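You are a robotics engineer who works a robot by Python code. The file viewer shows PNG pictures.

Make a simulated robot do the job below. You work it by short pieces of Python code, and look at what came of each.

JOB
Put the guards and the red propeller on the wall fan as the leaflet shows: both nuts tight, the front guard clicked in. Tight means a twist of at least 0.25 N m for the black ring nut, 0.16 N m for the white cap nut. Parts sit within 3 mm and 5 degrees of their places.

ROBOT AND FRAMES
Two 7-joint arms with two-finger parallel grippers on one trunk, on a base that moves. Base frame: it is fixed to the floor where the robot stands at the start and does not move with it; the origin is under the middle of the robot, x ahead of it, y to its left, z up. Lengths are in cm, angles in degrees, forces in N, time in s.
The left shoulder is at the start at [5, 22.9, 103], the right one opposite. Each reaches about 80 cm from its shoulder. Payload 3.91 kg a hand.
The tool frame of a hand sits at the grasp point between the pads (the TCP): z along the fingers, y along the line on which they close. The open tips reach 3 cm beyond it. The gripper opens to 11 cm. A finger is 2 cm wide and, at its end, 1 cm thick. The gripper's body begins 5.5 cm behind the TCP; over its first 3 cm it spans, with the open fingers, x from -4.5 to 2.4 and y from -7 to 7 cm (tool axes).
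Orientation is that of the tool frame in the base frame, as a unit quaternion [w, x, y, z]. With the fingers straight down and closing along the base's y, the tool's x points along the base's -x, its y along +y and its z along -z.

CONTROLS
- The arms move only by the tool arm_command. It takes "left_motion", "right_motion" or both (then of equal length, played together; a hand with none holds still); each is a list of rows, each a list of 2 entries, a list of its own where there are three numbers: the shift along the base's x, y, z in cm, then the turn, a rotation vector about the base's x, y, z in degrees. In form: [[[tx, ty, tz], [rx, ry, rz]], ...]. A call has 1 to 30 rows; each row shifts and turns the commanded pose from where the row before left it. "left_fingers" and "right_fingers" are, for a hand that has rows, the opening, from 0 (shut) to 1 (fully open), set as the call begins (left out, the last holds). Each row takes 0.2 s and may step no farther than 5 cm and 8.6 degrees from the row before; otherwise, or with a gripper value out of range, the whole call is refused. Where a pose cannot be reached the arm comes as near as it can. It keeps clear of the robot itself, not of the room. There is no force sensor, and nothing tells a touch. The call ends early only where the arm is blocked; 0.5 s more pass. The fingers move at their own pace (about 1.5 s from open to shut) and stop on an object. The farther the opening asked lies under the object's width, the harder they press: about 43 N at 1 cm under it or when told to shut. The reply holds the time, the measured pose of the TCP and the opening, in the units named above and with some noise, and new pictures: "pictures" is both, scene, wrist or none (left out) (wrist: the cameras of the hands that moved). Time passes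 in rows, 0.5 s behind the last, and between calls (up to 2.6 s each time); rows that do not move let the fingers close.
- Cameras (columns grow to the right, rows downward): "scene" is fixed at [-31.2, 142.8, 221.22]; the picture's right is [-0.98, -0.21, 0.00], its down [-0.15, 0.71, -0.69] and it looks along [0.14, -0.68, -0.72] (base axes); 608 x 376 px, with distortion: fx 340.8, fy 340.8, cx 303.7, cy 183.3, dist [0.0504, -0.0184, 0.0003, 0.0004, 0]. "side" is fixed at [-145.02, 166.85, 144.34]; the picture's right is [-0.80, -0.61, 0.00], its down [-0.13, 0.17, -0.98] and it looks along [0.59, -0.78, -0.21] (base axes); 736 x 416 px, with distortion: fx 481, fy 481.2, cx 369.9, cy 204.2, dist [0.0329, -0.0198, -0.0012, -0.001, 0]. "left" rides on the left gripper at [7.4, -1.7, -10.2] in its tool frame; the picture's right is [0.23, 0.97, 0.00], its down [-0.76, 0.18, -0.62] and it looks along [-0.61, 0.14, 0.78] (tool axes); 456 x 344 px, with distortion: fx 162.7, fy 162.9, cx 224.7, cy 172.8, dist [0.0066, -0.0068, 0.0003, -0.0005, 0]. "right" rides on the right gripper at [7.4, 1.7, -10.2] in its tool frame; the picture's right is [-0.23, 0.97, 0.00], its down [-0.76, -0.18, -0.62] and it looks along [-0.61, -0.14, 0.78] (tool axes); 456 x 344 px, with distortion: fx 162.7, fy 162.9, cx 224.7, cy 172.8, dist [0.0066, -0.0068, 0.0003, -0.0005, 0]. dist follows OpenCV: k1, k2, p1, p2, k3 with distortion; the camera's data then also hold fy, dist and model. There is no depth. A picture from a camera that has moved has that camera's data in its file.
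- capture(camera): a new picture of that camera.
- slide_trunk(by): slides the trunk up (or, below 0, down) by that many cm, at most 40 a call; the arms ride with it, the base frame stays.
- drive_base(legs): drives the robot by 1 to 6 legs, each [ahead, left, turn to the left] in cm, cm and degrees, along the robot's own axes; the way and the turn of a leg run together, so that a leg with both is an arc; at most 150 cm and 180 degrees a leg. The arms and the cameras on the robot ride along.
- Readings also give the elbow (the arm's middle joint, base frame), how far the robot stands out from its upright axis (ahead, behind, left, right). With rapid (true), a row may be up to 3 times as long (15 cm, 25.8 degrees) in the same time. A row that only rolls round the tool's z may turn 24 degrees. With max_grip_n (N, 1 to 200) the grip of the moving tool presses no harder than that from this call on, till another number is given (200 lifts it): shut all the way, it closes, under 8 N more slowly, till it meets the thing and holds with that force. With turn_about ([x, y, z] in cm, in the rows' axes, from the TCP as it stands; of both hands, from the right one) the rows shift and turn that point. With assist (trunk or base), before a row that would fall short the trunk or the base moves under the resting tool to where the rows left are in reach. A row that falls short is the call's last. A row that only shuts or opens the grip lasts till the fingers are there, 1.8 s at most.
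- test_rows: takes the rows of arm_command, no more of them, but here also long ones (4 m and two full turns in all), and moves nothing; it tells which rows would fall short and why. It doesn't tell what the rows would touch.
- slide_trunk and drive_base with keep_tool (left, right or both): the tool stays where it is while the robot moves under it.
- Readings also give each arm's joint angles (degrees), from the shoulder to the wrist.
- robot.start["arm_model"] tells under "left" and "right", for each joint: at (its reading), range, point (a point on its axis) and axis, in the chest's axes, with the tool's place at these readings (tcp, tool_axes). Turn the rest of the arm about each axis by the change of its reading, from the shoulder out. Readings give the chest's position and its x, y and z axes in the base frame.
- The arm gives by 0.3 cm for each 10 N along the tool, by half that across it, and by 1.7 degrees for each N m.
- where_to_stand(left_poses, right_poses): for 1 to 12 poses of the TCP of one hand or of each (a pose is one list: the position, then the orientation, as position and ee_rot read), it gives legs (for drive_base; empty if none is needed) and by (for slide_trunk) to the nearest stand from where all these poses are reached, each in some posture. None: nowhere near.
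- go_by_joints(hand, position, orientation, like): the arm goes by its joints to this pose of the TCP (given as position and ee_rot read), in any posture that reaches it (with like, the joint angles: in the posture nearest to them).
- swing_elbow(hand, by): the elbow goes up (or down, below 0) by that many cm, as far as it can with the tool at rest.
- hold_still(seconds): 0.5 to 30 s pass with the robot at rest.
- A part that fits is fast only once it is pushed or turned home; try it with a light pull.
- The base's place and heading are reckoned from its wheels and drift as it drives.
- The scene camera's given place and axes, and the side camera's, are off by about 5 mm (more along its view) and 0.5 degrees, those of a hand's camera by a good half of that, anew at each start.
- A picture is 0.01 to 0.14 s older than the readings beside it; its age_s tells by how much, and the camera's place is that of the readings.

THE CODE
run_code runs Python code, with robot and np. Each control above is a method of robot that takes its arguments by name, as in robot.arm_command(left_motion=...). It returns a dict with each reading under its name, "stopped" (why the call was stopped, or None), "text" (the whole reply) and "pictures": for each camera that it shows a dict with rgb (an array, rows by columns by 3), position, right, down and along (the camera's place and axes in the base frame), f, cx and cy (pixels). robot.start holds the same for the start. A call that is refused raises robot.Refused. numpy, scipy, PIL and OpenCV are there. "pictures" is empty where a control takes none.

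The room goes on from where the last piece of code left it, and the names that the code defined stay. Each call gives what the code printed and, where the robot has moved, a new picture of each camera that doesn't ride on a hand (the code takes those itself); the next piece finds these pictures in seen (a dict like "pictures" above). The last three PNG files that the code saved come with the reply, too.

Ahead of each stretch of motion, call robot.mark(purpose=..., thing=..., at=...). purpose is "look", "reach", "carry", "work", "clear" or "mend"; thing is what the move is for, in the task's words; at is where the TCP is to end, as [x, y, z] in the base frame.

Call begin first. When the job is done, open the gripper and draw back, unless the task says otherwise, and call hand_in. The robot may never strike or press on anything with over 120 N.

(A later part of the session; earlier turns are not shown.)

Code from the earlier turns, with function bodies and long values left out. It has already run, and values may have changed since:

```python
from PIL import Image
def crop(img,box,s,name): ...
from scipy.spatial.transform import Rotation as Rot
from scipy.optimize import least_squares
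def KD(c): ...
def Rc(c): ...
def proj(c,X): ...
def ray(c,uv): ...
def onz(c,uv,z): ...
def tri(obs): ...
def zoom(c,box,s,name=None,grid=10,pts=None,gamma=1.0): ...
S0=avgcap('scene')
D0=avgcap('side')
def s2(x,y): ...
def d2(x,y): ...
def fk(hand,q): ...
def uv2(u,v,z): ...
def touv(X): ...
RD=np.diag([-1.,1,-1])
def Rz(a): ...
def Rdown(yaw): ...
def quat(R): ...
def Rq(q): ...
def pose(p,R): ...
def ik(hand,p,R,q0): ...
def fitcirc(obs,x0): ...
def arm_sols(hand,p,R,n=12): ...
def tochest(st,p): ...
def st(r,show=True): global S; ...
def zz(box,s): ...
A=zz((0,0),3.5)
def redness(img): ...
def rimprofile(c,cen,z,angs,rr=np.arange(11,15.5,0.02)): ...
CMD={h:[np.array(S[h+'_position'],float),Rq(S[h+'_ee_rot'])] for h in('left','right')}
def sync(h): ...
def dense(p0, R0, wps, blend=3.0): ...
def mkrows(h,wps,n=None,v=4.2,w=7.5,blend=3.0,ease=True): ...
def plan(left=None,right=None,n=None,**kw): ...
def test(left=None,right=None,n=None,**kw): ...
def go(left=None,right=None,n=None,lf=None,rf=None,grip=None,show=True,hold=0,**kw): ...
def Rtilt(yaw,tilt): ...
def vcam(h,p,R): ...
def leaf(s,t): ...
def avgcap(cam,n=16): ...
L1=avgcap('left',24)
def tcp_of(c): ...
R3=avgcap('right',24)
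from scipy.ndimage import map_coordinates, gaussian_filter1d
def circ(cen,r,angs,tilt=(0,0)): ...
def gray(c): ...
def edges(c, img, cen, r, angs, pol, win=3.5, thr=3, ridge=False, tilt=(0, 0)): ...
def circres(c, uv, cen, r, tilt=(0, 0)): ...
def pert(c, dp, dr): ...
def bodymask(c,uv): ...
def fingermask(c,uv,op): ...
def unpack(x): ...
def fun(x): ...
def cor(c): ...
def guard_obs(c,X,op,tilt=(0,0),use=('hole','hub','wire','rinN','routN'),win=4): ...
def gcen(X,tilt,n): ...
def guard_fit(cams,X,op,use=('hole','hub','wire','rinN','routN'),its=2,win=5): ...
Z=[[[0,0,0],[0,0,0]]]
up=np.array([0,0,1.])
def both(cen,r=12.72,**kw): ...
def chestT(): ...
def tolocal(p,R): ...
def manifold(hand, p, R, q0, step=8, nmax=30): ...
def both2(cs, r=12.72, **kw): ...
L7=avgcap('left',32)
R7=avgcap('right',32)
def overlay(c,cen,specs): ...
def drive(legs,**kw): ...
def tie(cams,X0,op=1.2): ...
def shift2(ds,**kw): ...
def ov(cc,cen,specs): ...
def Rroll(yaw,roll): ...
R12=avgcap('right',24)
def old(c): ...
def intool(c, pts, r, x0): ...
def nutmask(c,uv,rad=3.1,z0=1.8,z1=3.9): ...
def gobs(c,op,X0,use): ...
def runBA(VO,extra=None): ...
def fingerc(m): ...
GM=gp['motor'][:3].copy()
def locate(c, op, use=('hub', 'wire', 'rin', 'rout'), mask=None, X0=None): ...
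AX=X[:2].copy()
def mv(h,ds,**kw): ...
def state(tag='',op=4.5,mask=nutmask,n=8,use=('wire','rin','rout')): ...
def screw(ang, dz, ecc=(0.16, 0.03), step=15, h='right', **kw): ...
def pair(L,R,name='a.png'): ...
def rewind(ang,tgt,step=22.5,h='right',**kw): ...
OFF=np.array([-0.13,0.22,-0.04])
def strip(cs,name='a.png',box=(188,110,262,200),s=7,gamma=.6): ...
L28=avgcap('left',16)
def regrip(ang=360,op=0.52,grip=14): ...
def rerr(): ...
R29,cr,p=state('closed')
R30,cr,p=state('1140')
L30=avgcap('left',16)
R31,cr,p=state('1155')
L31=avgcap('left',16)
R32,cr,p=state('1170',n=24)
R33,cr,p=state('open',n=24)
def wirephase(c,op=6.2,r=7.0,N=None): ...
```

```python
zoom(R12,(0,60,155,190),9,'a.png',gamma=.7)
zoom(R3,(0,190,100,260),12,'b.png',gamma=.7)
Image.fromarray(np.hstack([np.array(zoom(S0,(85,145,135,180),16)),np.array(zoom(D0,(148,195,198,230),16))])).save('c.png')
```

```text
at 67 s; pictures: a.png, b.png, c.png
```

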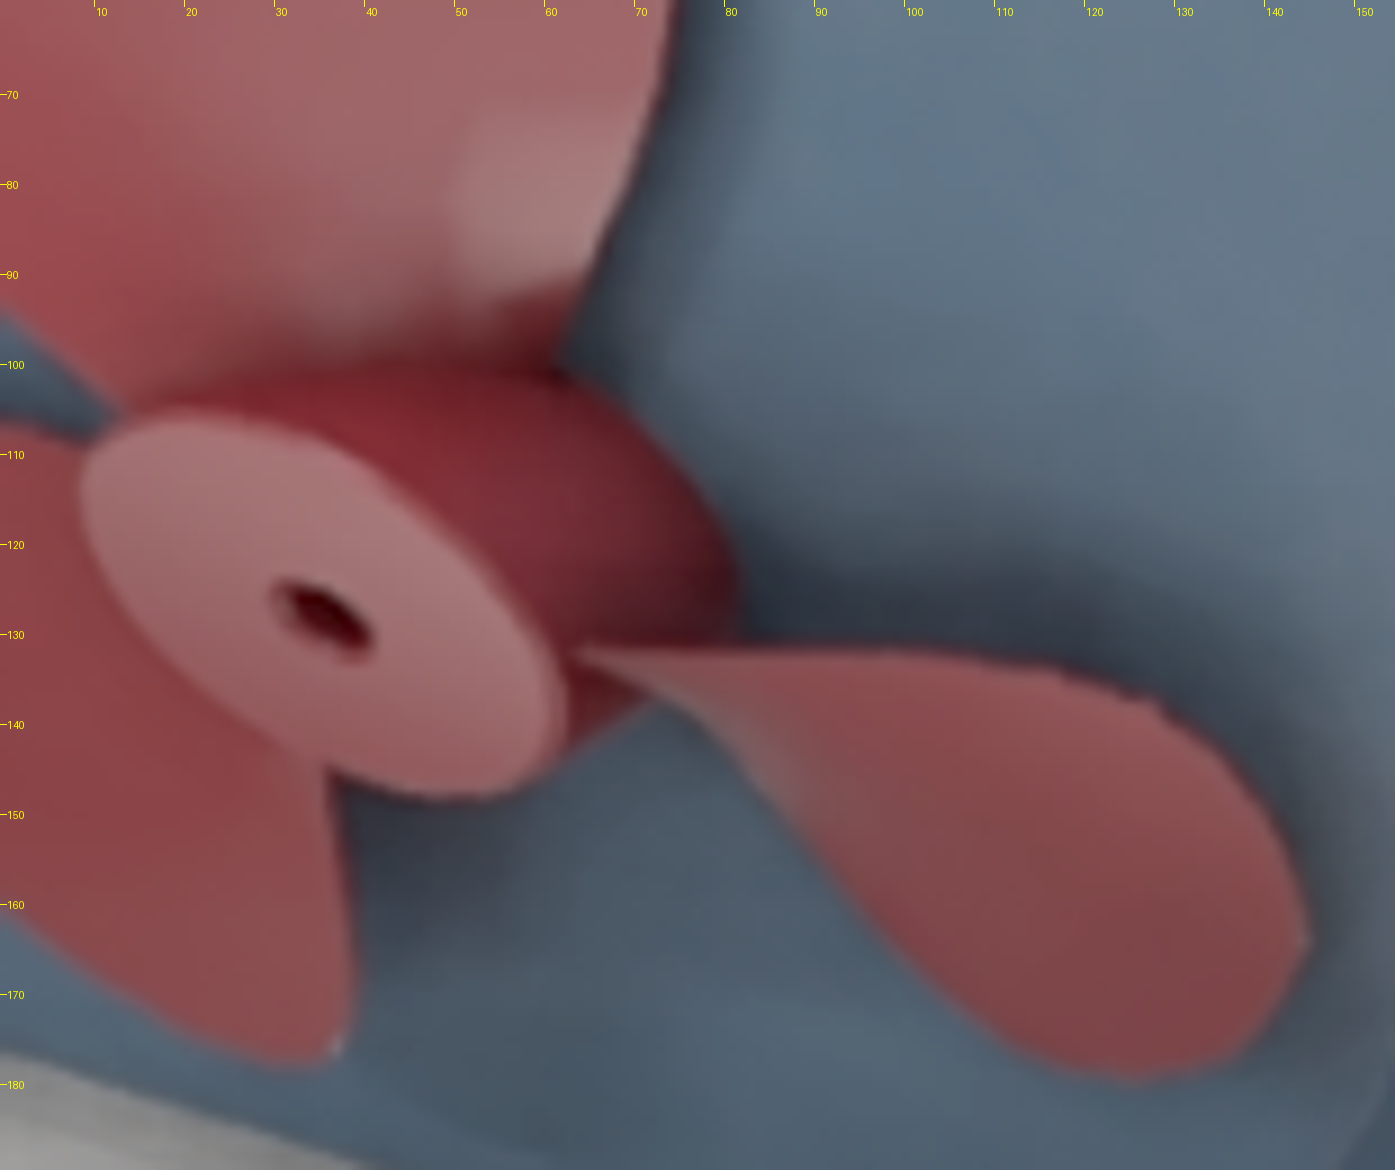

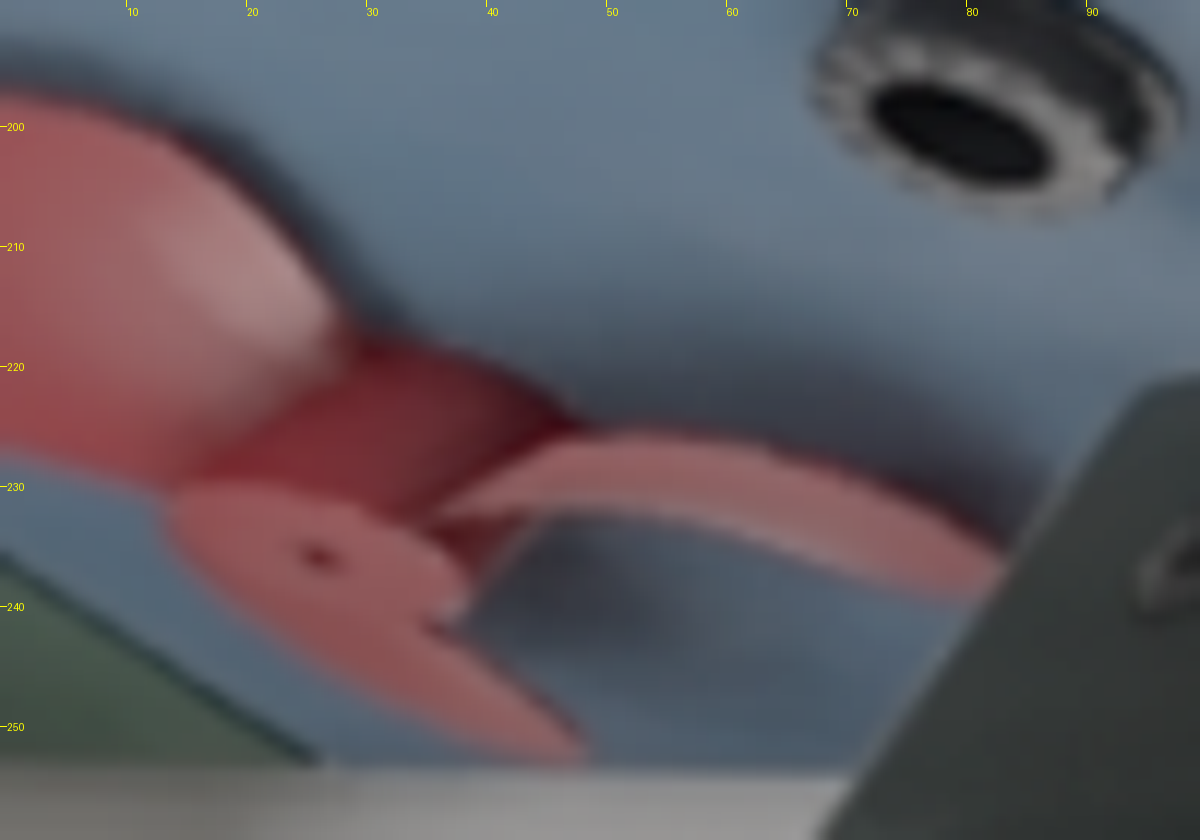

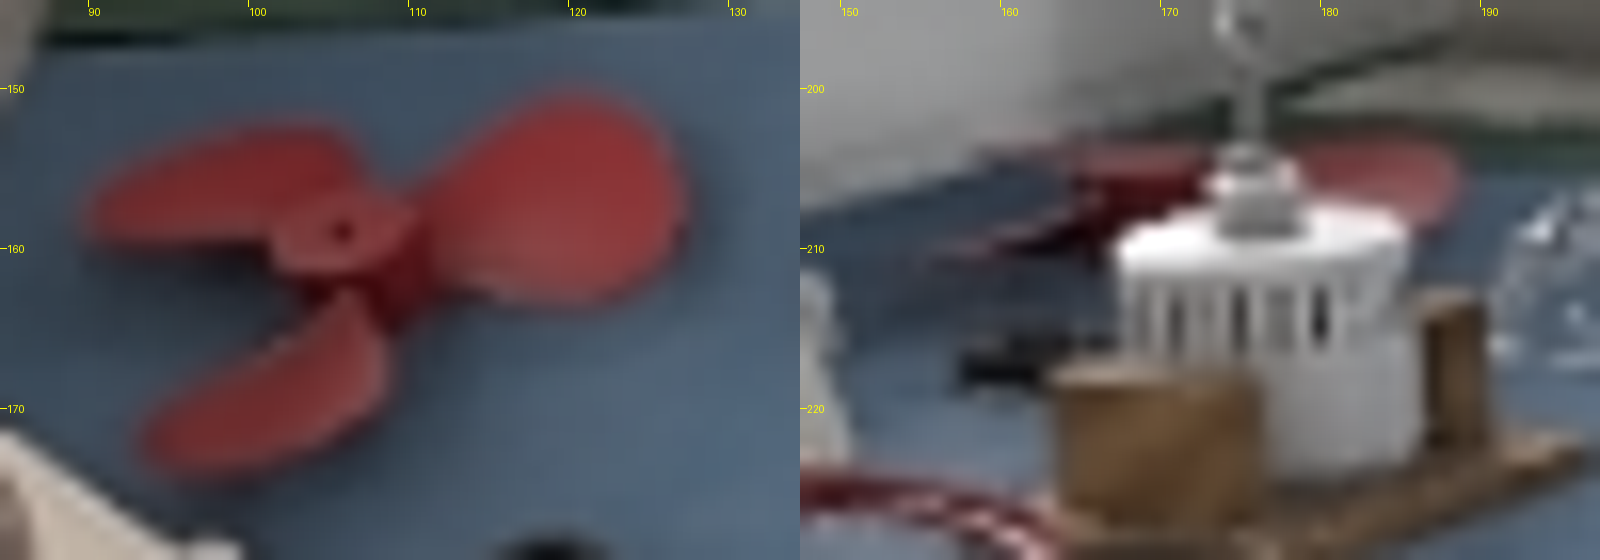

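```python
def oldc(c):
    cc=dict(cor(c)); cc['position']=cc['position']+ODO2; return cc
X7,e=tri([(cor(L7),(15.8,78.5)),(cor(R7),(257.1,116.8))]); print(X7.round(2)); ODO2=np.r_[AX-X7[:2],0]; print('odo',ODO2.round(2))
p_=zz((0,60),9); p3=zz((0,190),12); p7=zz((95,160),9); p1=zz((0,15),9)
t12=[p_(*p) for p in[(80,490),(105,435),(190,408),(310,428),(400,480),(490,570),(555,665),(566,725),(530,780),(450,800),(360,783),(240,720),(130,610)]]
t7=[p7(*p) for p in[(310,378),(330,350),(370,340),(430,358),(470,398),(460,432),(420,443),(350,425)]]
t3=[p3(*p) for p in[(165,505),(220,480),(330,492),(420,535),(470,590),(440,622)]]
c12=cor(R12); c7=oldc(R7); c3=oldc(R3); c1=oldc(L1)
def f(x):
    r=[circres(c,np.array(u),x[:3],x[3])*w for c,u,w in((c12,t12,1),(c7,t7,.5),(c3,t3,.3))]
    for c,u in((c12,p_(322,620)),(c7,p7(390,394)),(c3,p3(318,557)),(c1,p1(48,887))): r.append((proj(c,x[:3])[0]-u)*1.5)
    return np.concatenate(r)
s=least_squares(f,[110,19.6,85,2.1]); print('hub top',s.x.round(2),np.std(s.fun)); HB=s.x
def oncyl(c,uv,cen,r):
    out=[]
    for d in ray(c,uv):
        o=c['position']-np.r_[cen[:2],0]; A_=d[:2]@d[:2]; B=o[:2]@d[:2]; C=o[:2]@o[:2]-r*r; D=B*B-A_*C
        t=(-B-np.sqrt(max(D,0)))/A_; P=o+t*d; out.append((round(float(np.degrees(np.arctan2(P[1],P[0])))%360),round(float(P[2]-cen[2]),2)))
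    return out
print('root A',oncyl(c12,[p_(*p) for p in[(135,408),(250,380),(380,365),(480,365),(555,368)]],HB,HB[3]))
print('foot',oncyl(c12,[p_(*p) for p in[(600,395),(680,465),(735,550),(742,610)]],HB,HB[3]))
print('root B top',oncyl(c12,[p_(570,655),p_(650,698)],HB,HB[3]))
print('R3 rootA',oncyl(c3,[p3(*p) for p in[(185,475),(270,405),(355,338)]],HB,HB[3]),'B',oncyl(c3,[p3(425,517)],HB,HB[3]))
for nm,uv in(('A edge',[(130,410),(60,360),(0,312)]),('B edge',[(570,655),(700,648),(900,652),(1100,680)]),('C edge',[(328,770),(345,870),(357,970)])):
    P=onz(c12,[p_(*p) for p in uv],HB[2]-0.15)-HB[:3]; print(nm,np.degrees(np.arctan2(P[:,1],P[:,0])).round(0)%360,np.hypot(P[:,0],P[:,1]).round(1))
hh=[p_(*p) for p in[(268,595),(310,580),(355,605),(376,645),(345,662),(295,635)]]; print('hole r',np.linalg.norm(onz(c12,hh,HB[2])[:,:2]-HB[:2],axis=1).round(2))
```

```text
[73.33 37.14 97.91]
odo [-0.18  0.21  0.  ]
hub top [110.71  19.14  84.8    2.48] 0.9149203148737315
root A [(242, -0.02), (231, -0.94), (214, -1.81), (201, -2.53), (192, -3.15)]
foot [(181, -3.17), (156, -3.2), (129, -3.24), (108, -3.16)]
root B top [(125, -0.22), (91, -1.58)]
R3 rootA [(233, -0.4), (223, -1.87), (211, -3.34)] B [(126, -0.42)]
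A edge [247. 251. 252.] [2.5 3.2 3.8]
B edge [126. 133. 135. 133.] [2.5 4.2 6.6 9. ]
C edge [10. 14. 15.] [2.8 4.5 6.5]
hole r [0.65 0.47 0.44 0.47 0.62 0.66]
at 67 s; pictures: none, as the robot has not moved
```

```python
YP=-3.
def T(p): return np.array(p,float)-OFF     # commanded place for a true place
wr=[(T([*AX,102.3]),CMD['right'][1]),(T([97,26,101.5]),Rdown(5)),(T([HB[0]+0.3,HB[1],92.5]),Rdown(YP))]
W,rows=plan(right=wr,blend=2.0); t=robot.test_rows(**rows)['text']; print(t)
if t.startswith('every row'):
    robot.mark(purpose='reach',thing='red propeller',at=[float(HB[0]),float(HB[1]),86.8])
    go(right=wr,blend=2.0,rf=0.58)
    R34=avgcap('right',24); L34=avgcap('left',24)
    zoom(R34,(0,0,456,240),3.5,'a.png',grid=20); zoom(R34,(170,70,280,175),10,'b.png',gamma=.7); zoom(L34,(90,35,180,115),10,'c.png',gamma=.7)
```

```text
every row is in reach
t 70.6 stopped None base [45.9, 17.39, 31.0] chest [45.81, 17.4, 110.01]
  left [ 64.16  54.21 104.05] uv [ 78.88  28.86 104.05] ypr [ 29.1 -10.8 -18.8] open 3.25 q [ -39  112   57  123  -54   76 -131]
  right [110.69  19.16  92.19] uv [110.53 -20.05  92.19] ypr [-2.9  0.  -0.1] open 6.38 q [ 101   43 -107   70  -79   84 -121]
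  err right [-0.45  0.24 -0.35] [-0.1  0.   0.1]
at 71 s; pictures: scene, side, a.png, b.png, c.png
```

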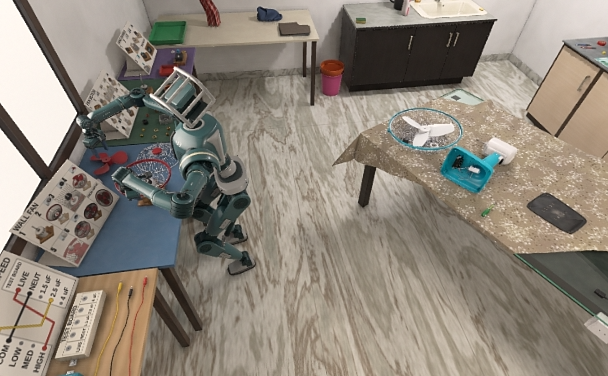

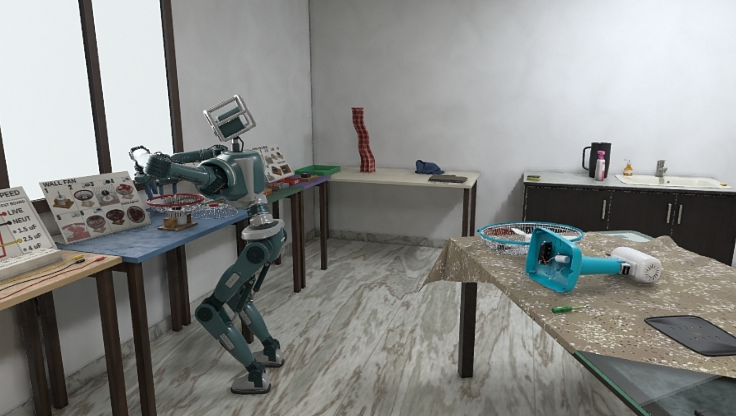

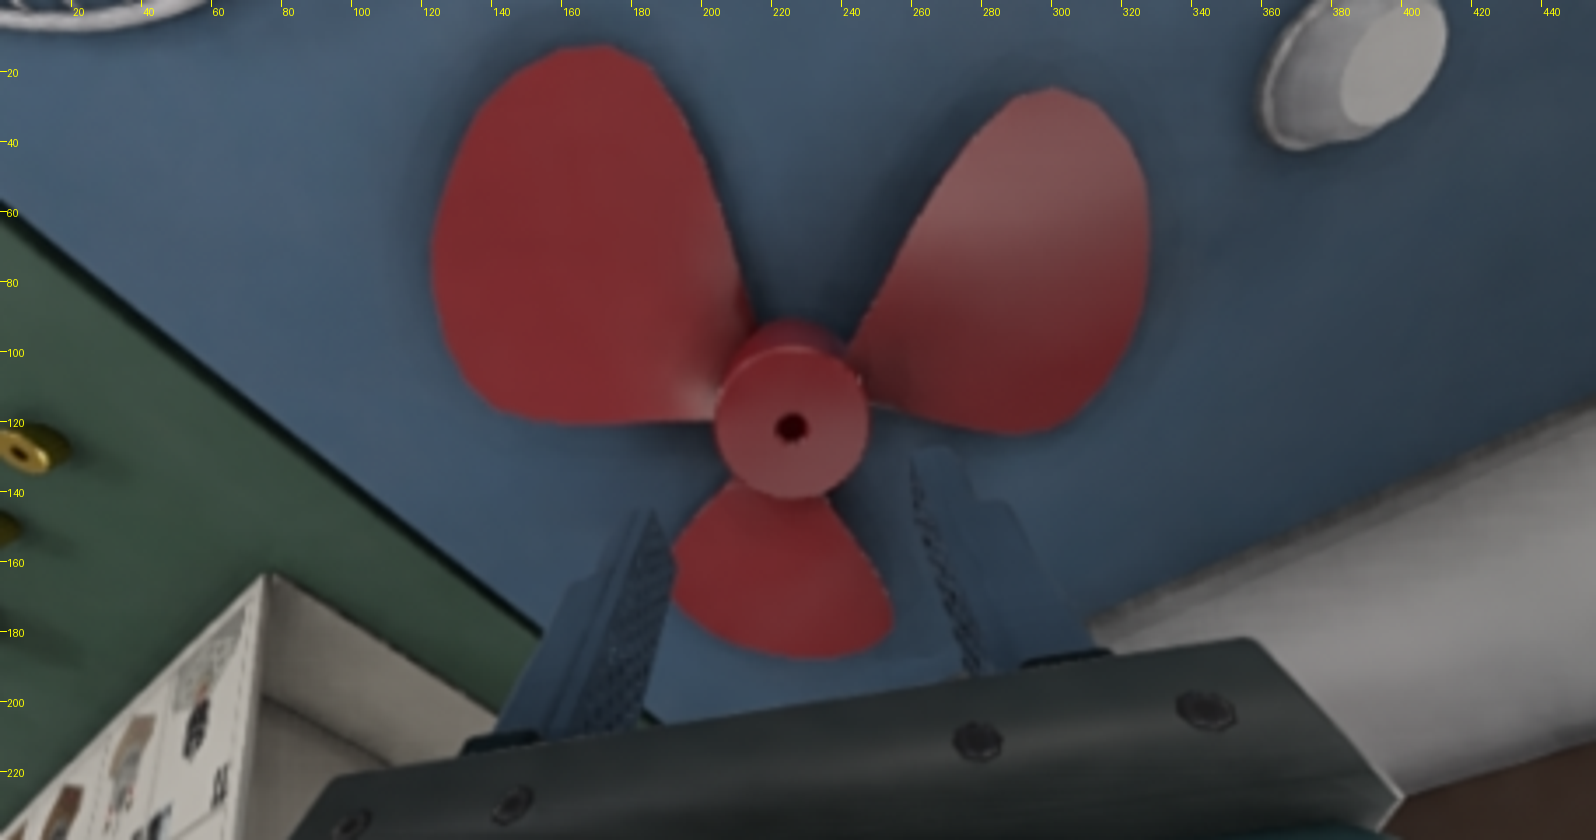

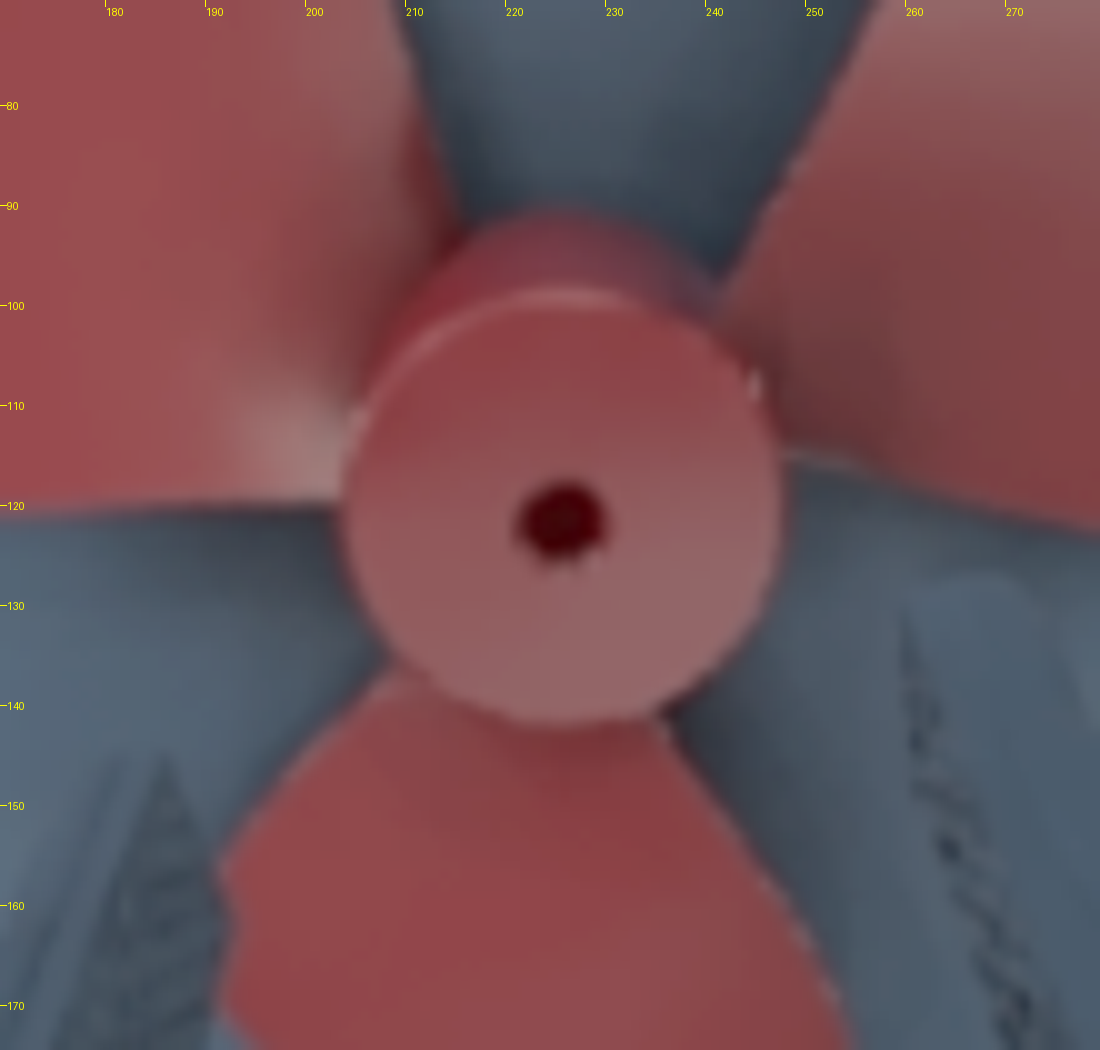

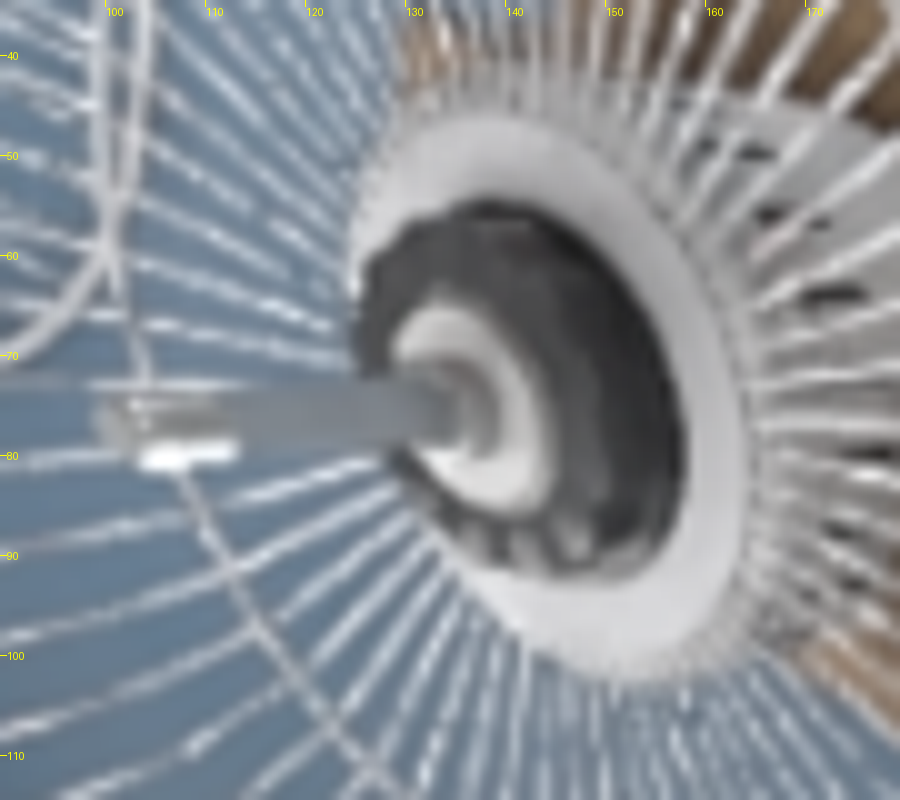

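```python
w_=zz((170,70),10); c34=cor(R34)
t34=[w_(*p) for p in[(338,505),(360,410),(420,338),(490,298),(565,287),(660,308),(735,365),(787,495),(765,610),(700,682),(555,728),(440,700),(365,620)]]
def f(x):
    r=[circres(c,np.array(u),x[:3],x[3])*w for c,u,w in((c12,t12,.5),(c34,t34,1))]
    for c,u in((c12,p_(322,620)),(c34,w_(562,522))): r.append((proj(c,x[:3])[0]-u)*1.5)
    return np.concatenate(r)
s=least_squares(f,[110,19.6,85,2.1]); print('hub top',s.x.round(2),np.std(s.fun)); HB=s.x
p,R=tcp_of(R34); print('tcp',p.round(2),S['right_position'],'hub in tool',(R.T@(HB[:3]-p)).round(2))
print('foot',oncyl(c34,[w_(565,200),w_(470,232),w_(660,222)],HB,HB[3]))
print('root A',oncyl(c34,[w_(470,235),w_(410,310),w_(370,380)],HB,HB[3]))
for nm,uv,dz in(('A top',[(335,502),(250,500),(120,505),(0,515)],.15),('B top',[(722,300),(760,215),(810,130),(875,5)],.15),('C top',[(655,715),(700,780),(770,880)],.15),('B low',[(790,455),(900,482),(1090,530)],2.9),('C low',[(392,660),(300,760),(220,860)],2.9)):
    P=onz(c34,[w_(*q) for q in uv],HB[2]-dz)-HB[:3]; print(nm,np.degrees(np.arctan2(P[:,1],P[:,0])).round(0)%360,np.hypot(P[:,0],P[:,1]).round(1))
hh=[w_(*q) for q in[(515,522),(562,479),(608,522),(560,567)]]; print('hole r',np.linalg.norm(onz(c34,hh,HB[2])[:,:2]-HB[:2],axis=1).round(2))
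# blade outline radius and cap nut
P=onz(c34,[A(432,260),A(580,45),A(1148,230),A(1050,88),A(810,660)],83.3)-HB[:3]; print(np.hypot(P[:,0],P[:,1]).round(1))
zoom(R34,(350,0,425,55),14,'a.png',grid=5)
```

```text
hub top [110.08  19.41  85.38   2.4 ] 0.33225627168018823
tcp [110.77  19.06  92.38] [110.69, 19.16, 92.19] hub in tool [0.71 0.3  7.  ]
foot [(163, -3.68), (190, -3.21), (135, -4.0)]
root A [(190, -3.06), (207, -1.51), (220, -0.49)]
A top [249. 250. 252. 254.] [2.4 3.3 4.7 6. ]
B top [129. 132. 132. 134.] [2.7 3.5 4.4 5.5]
C top [10. 12. 14.] [2.5 3.6 5.3]
B low [69. 66. 64.] [2.8 4.2 6.7]
C low [307. 305. 305.] [3.7 5.7 7.8]
hole r [0.48 0.51 0.51 0.45]
[11.1 10.  11.1 10.1 11.7]
at 71 s; pictures: a.png
```

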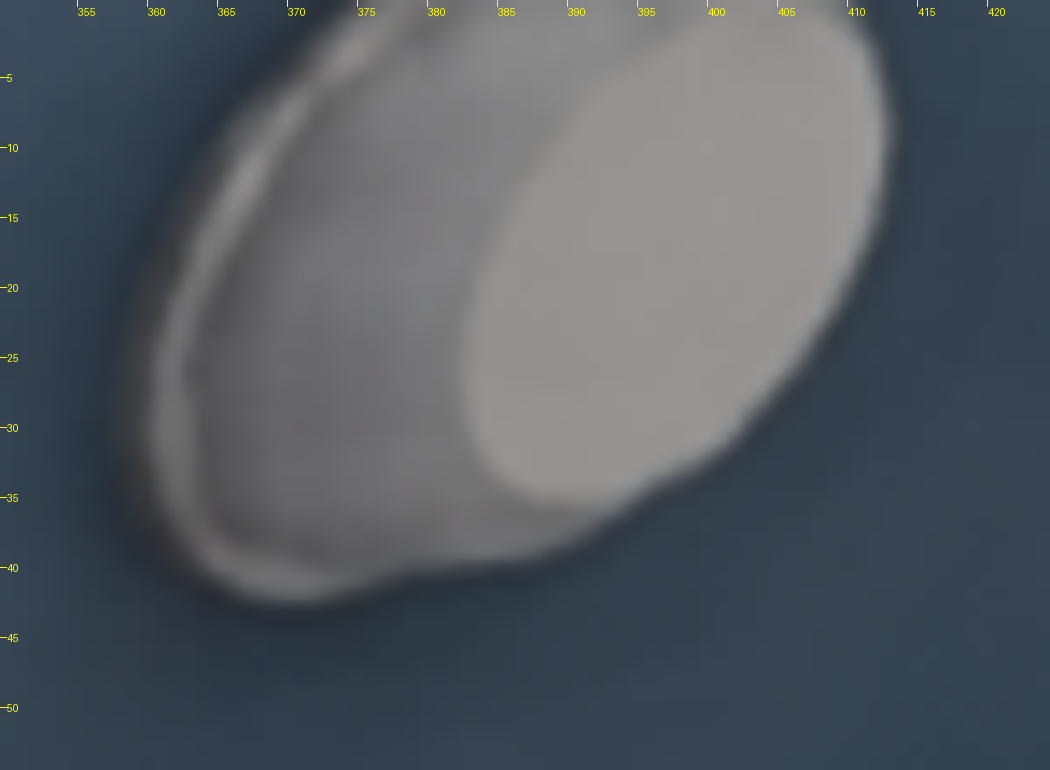

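```python
YP=1.; tgt=HB[:3]-Rdown(YP)@np.array([0.4,0,1.9]); d=tgt-p; print(d.round(2))
go(right=[(CMD['right'][0]+d*[1,1,0.45],Rdown(YP)),(CMD['right'][0]+d,Rdown(YP))],v=1.8,blend=0.8)
R35=avgcap('right',16)
zoom(R35,(160,95,290,205),8,'a.png',gamma=.7)
```

```text
[-0.29  0.36 -5.1 ]
t 72.0 stopped None base [45.9, 17.39, 31.0] chest [45.85, 17.41, 109.84]
  left [ 64.17  54.22 104.06] uv [ 78.89  28.87 104.06] ypr [ 29.1 -10.8 -18.8] open 3.25 q [ -39  112   57  123  -53   76 -131]
  right [110.79  19.48  87.38] uv [110.74 -19.78  87.38] ypr [ 1.  -0.  -0.1] open 6.38 q [  98   42 -110   69  -79   78 -125]
  err right [-0.06  0.2  -0.06] [-0.1 -0.   0. ]
at 72 s; pictures: scene, side, a.png
```

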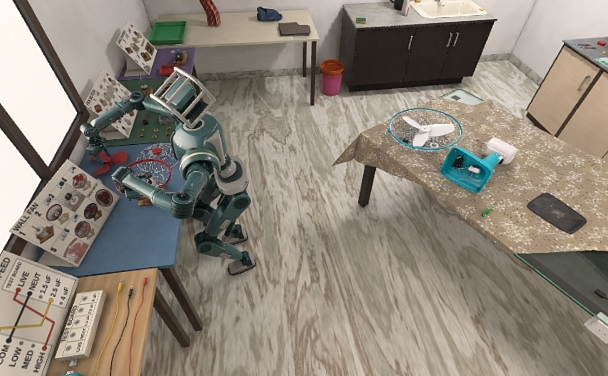

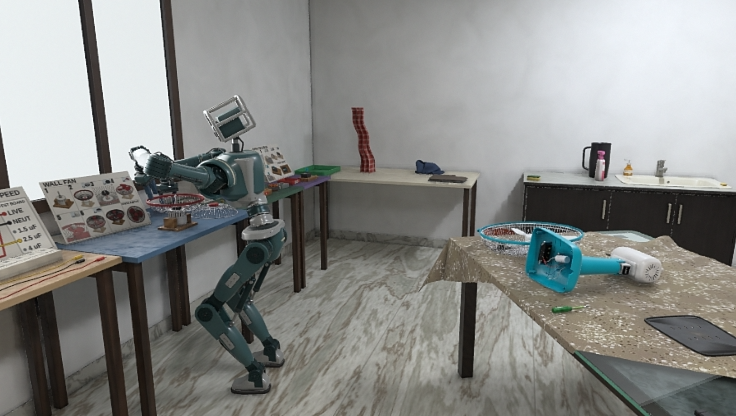

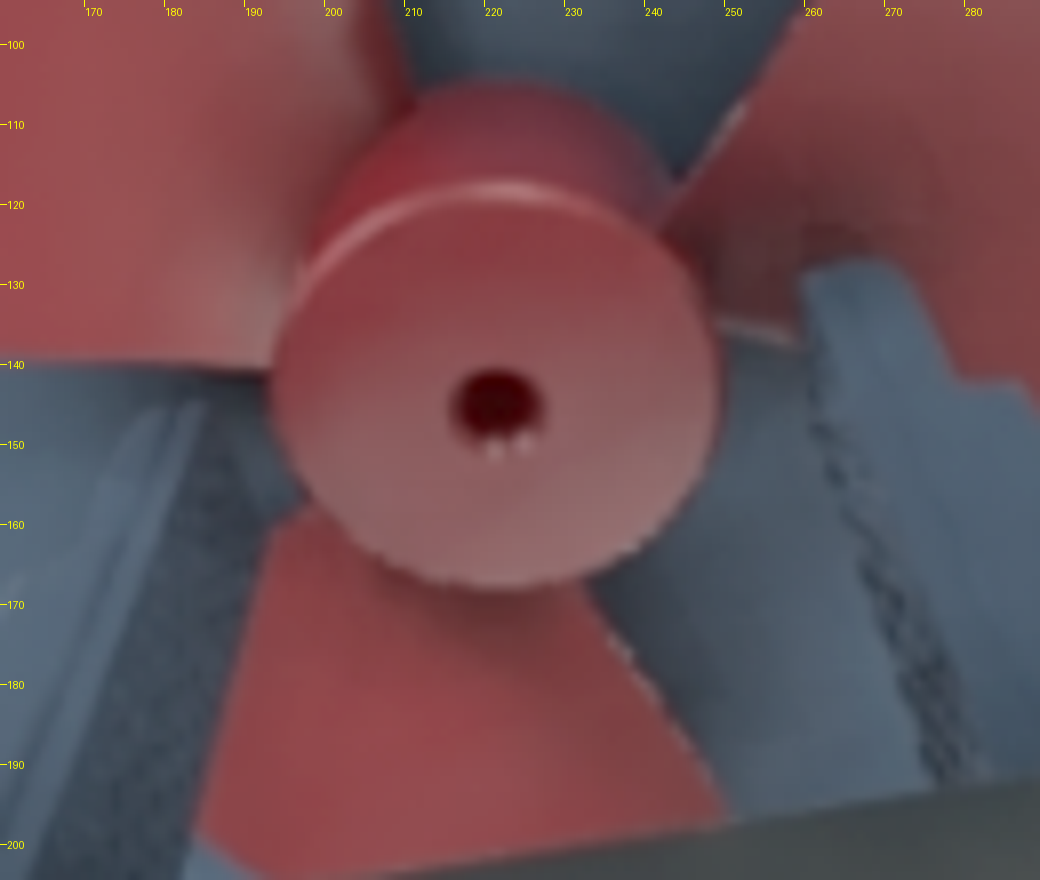

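```python
y_=zz((160,95),8)
t35=[y_(*q) for q in[(268,385),(300,285),(350,230),(420,192),(505,180),(600,202),(675,255),(725,375),(700,470),(640,545),(505,591),(390,565),(300,480)]]
print(intool(R35,t35,2.4,[0.4,0,1.9]))
cc=cor(R35); p,R=tcp_of(R35)
for z in(1.7,1.9,2.1,2.3): print(z,((onz(cc,[y_(497,408)],p[2]-z)[0]-p)@R).round(2))
def f(x):
    r=[circres(c,np.array(u),x[:3],x[3])*w for c,u,w in((c12,t12,.5),(c34,t34,1),(cc,t35,1))]
    for c,u in((c12,p_(322,620)),(c34,w_(562,522)),(cc,y_(497,408))): r.append((proj(c,x[:3])[0]-u)*1.5)
    return np.concatenate(r)
s=least_squares(f,HB); print(s.x.round(2),np.std(s.fun),p.round(2))
```

```text
(array([ 0.5963258 , -0.03692752,  2.3263102 ]), array([110.23579372,  19.36287859,  85.06523633]), np.float64(0.28945314486327517))
1.7 [0.92 0.05 1.7 ]
1.9 [0.81 0.01 1.9 ]
2.1 [ 0.7  -0.02  2.1 ]
2.3 [ 0.6  -0.05  2.3 ]
[110.08  19.4   85.37   2.37] 0.38908666463963143 [110.83  19.41  87.39]
at 72 s; pictures: none, as the robot has not moved
```

```python
mv('right',[[-0.28,0,-0.22]],v=0.5,show=False)
st(robot.arm_command(right_motion=Z*2,right_fingers=0,max_grip_n=25))
R36=avgcap('right',24)
zoom(R36,(160,95,290,205),8,'a.png',gamma=.7)
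```

```text
t 73.9 stopped None base [45.9, 17.39, 31.0] chest [45.83, 17.41, 109.84]
  left [ 64.15  54.21 104.05] uv [ 78.87  28.86 104.05] ypr [ 29.1 -10.8 -18.8] open 3.25 q [ -39  112   57  123  -53   76 -131]
  right [110.54  19.5   87.26] uv [110.51 -19.68  87.26] ypr [ 1.  -0.1  0. ] open 4.67 q [  97   42 -110   70  -80   78 -124]
at 74 s; pictures: scene, side, a.png
```

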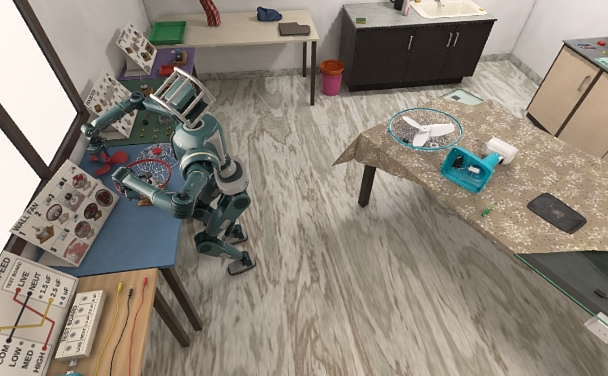

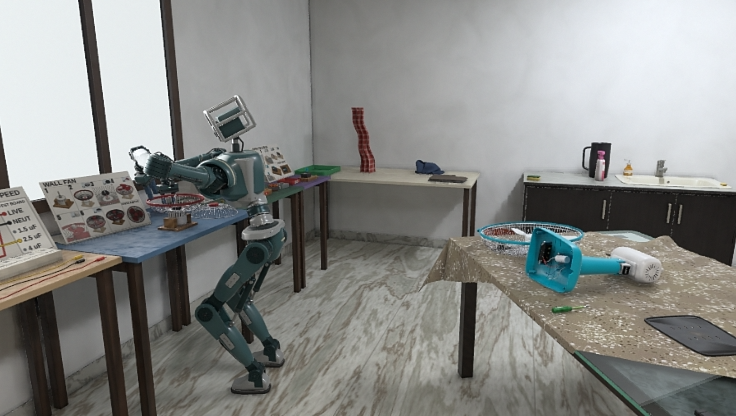

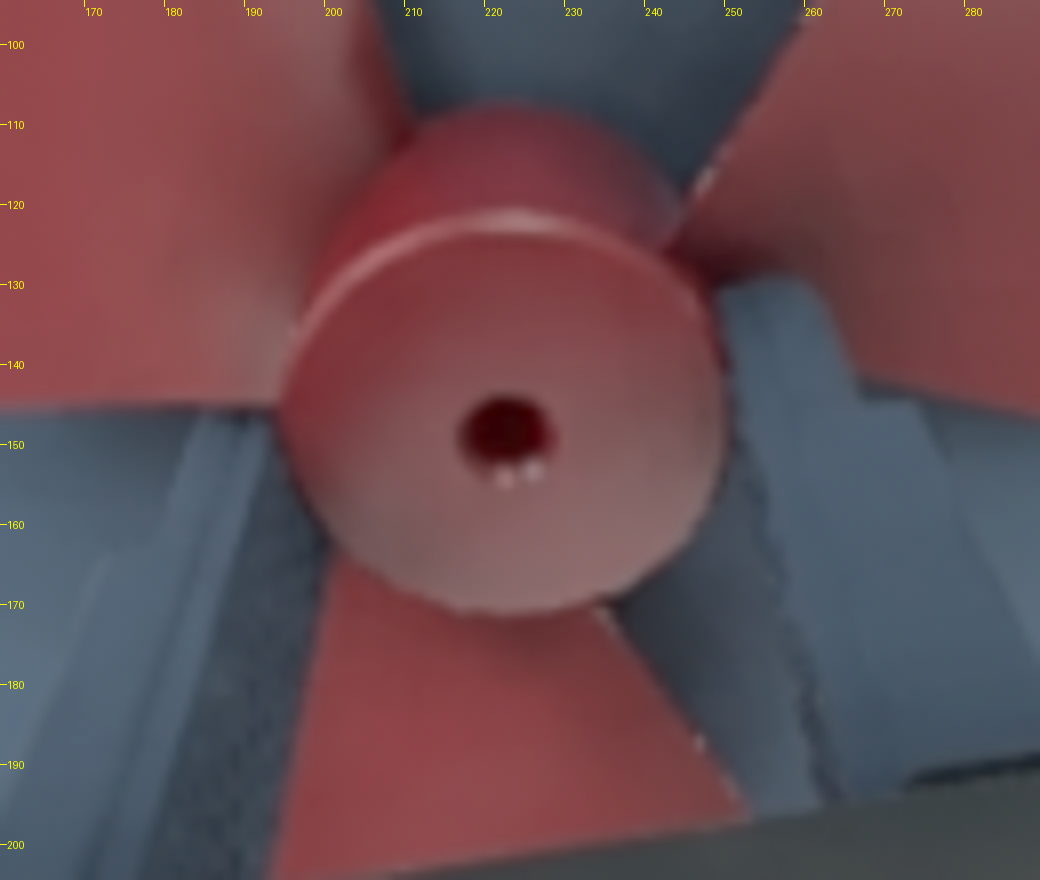

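```python
YP2=86.; hubT=np.array([0.4,0,1.9])
p0=CMD['right'][0]; pe=T(np.r_[AX,105.0]-Rdown(YP2)@(hubT*[1,1,0]))
wr=[(p0+up*5,Rdown(YP)),(np.array([102,23.3,105.0]),Rdown(YP+20)),(pe,Rdown(YP2))]
W,rows=plan(right=wr,blend=3,v=3.6); t=robot.test_rows(**rows)['text']; print(t)
if t.startswith('every row'):
    robot.mark(purpose='carry',thing='red propeller',at=[float(AX[0]),float(AX[1]),98.8])
    go(right=wr,blend=3,v=3.6)
    R37=avgcap('right',24); L37=avgcap('left',24)
    zoom(R37,(0,0,456,240),3.5,'a.png',grid=20); zoom(L37,(10,10,190,140),8,'b.png',gamma=.7); zoom(R37,(160,95,290,205),8,'c.png',gamma=.7)
```

```text
every row is in reach
t 77.6 stopped None base [45.9, 17.39, 31.0] chest [45.85, 17.45, 110.07]
  left [ 64.17  54.21 104.04] uv [ 78.89  28.86 104.04] ypr [ 29.1 -10.7 -18.9] open 3.25 q [ -39  112   56  124  -54   76 -131]
  right [ 73.11  37.59 105.1 ] uv [ 81.58  10.18 105.1 ] ypr [86.  -0.3 -0.2] open 4.67 q [ 115   11  -89  103  -65   91 -143]
  err right [-0.19  0.07  0.06] [-0.2 -0.3  0. ]
at 78 s; pictures: scene, side, a.png, b.png, c.png
```

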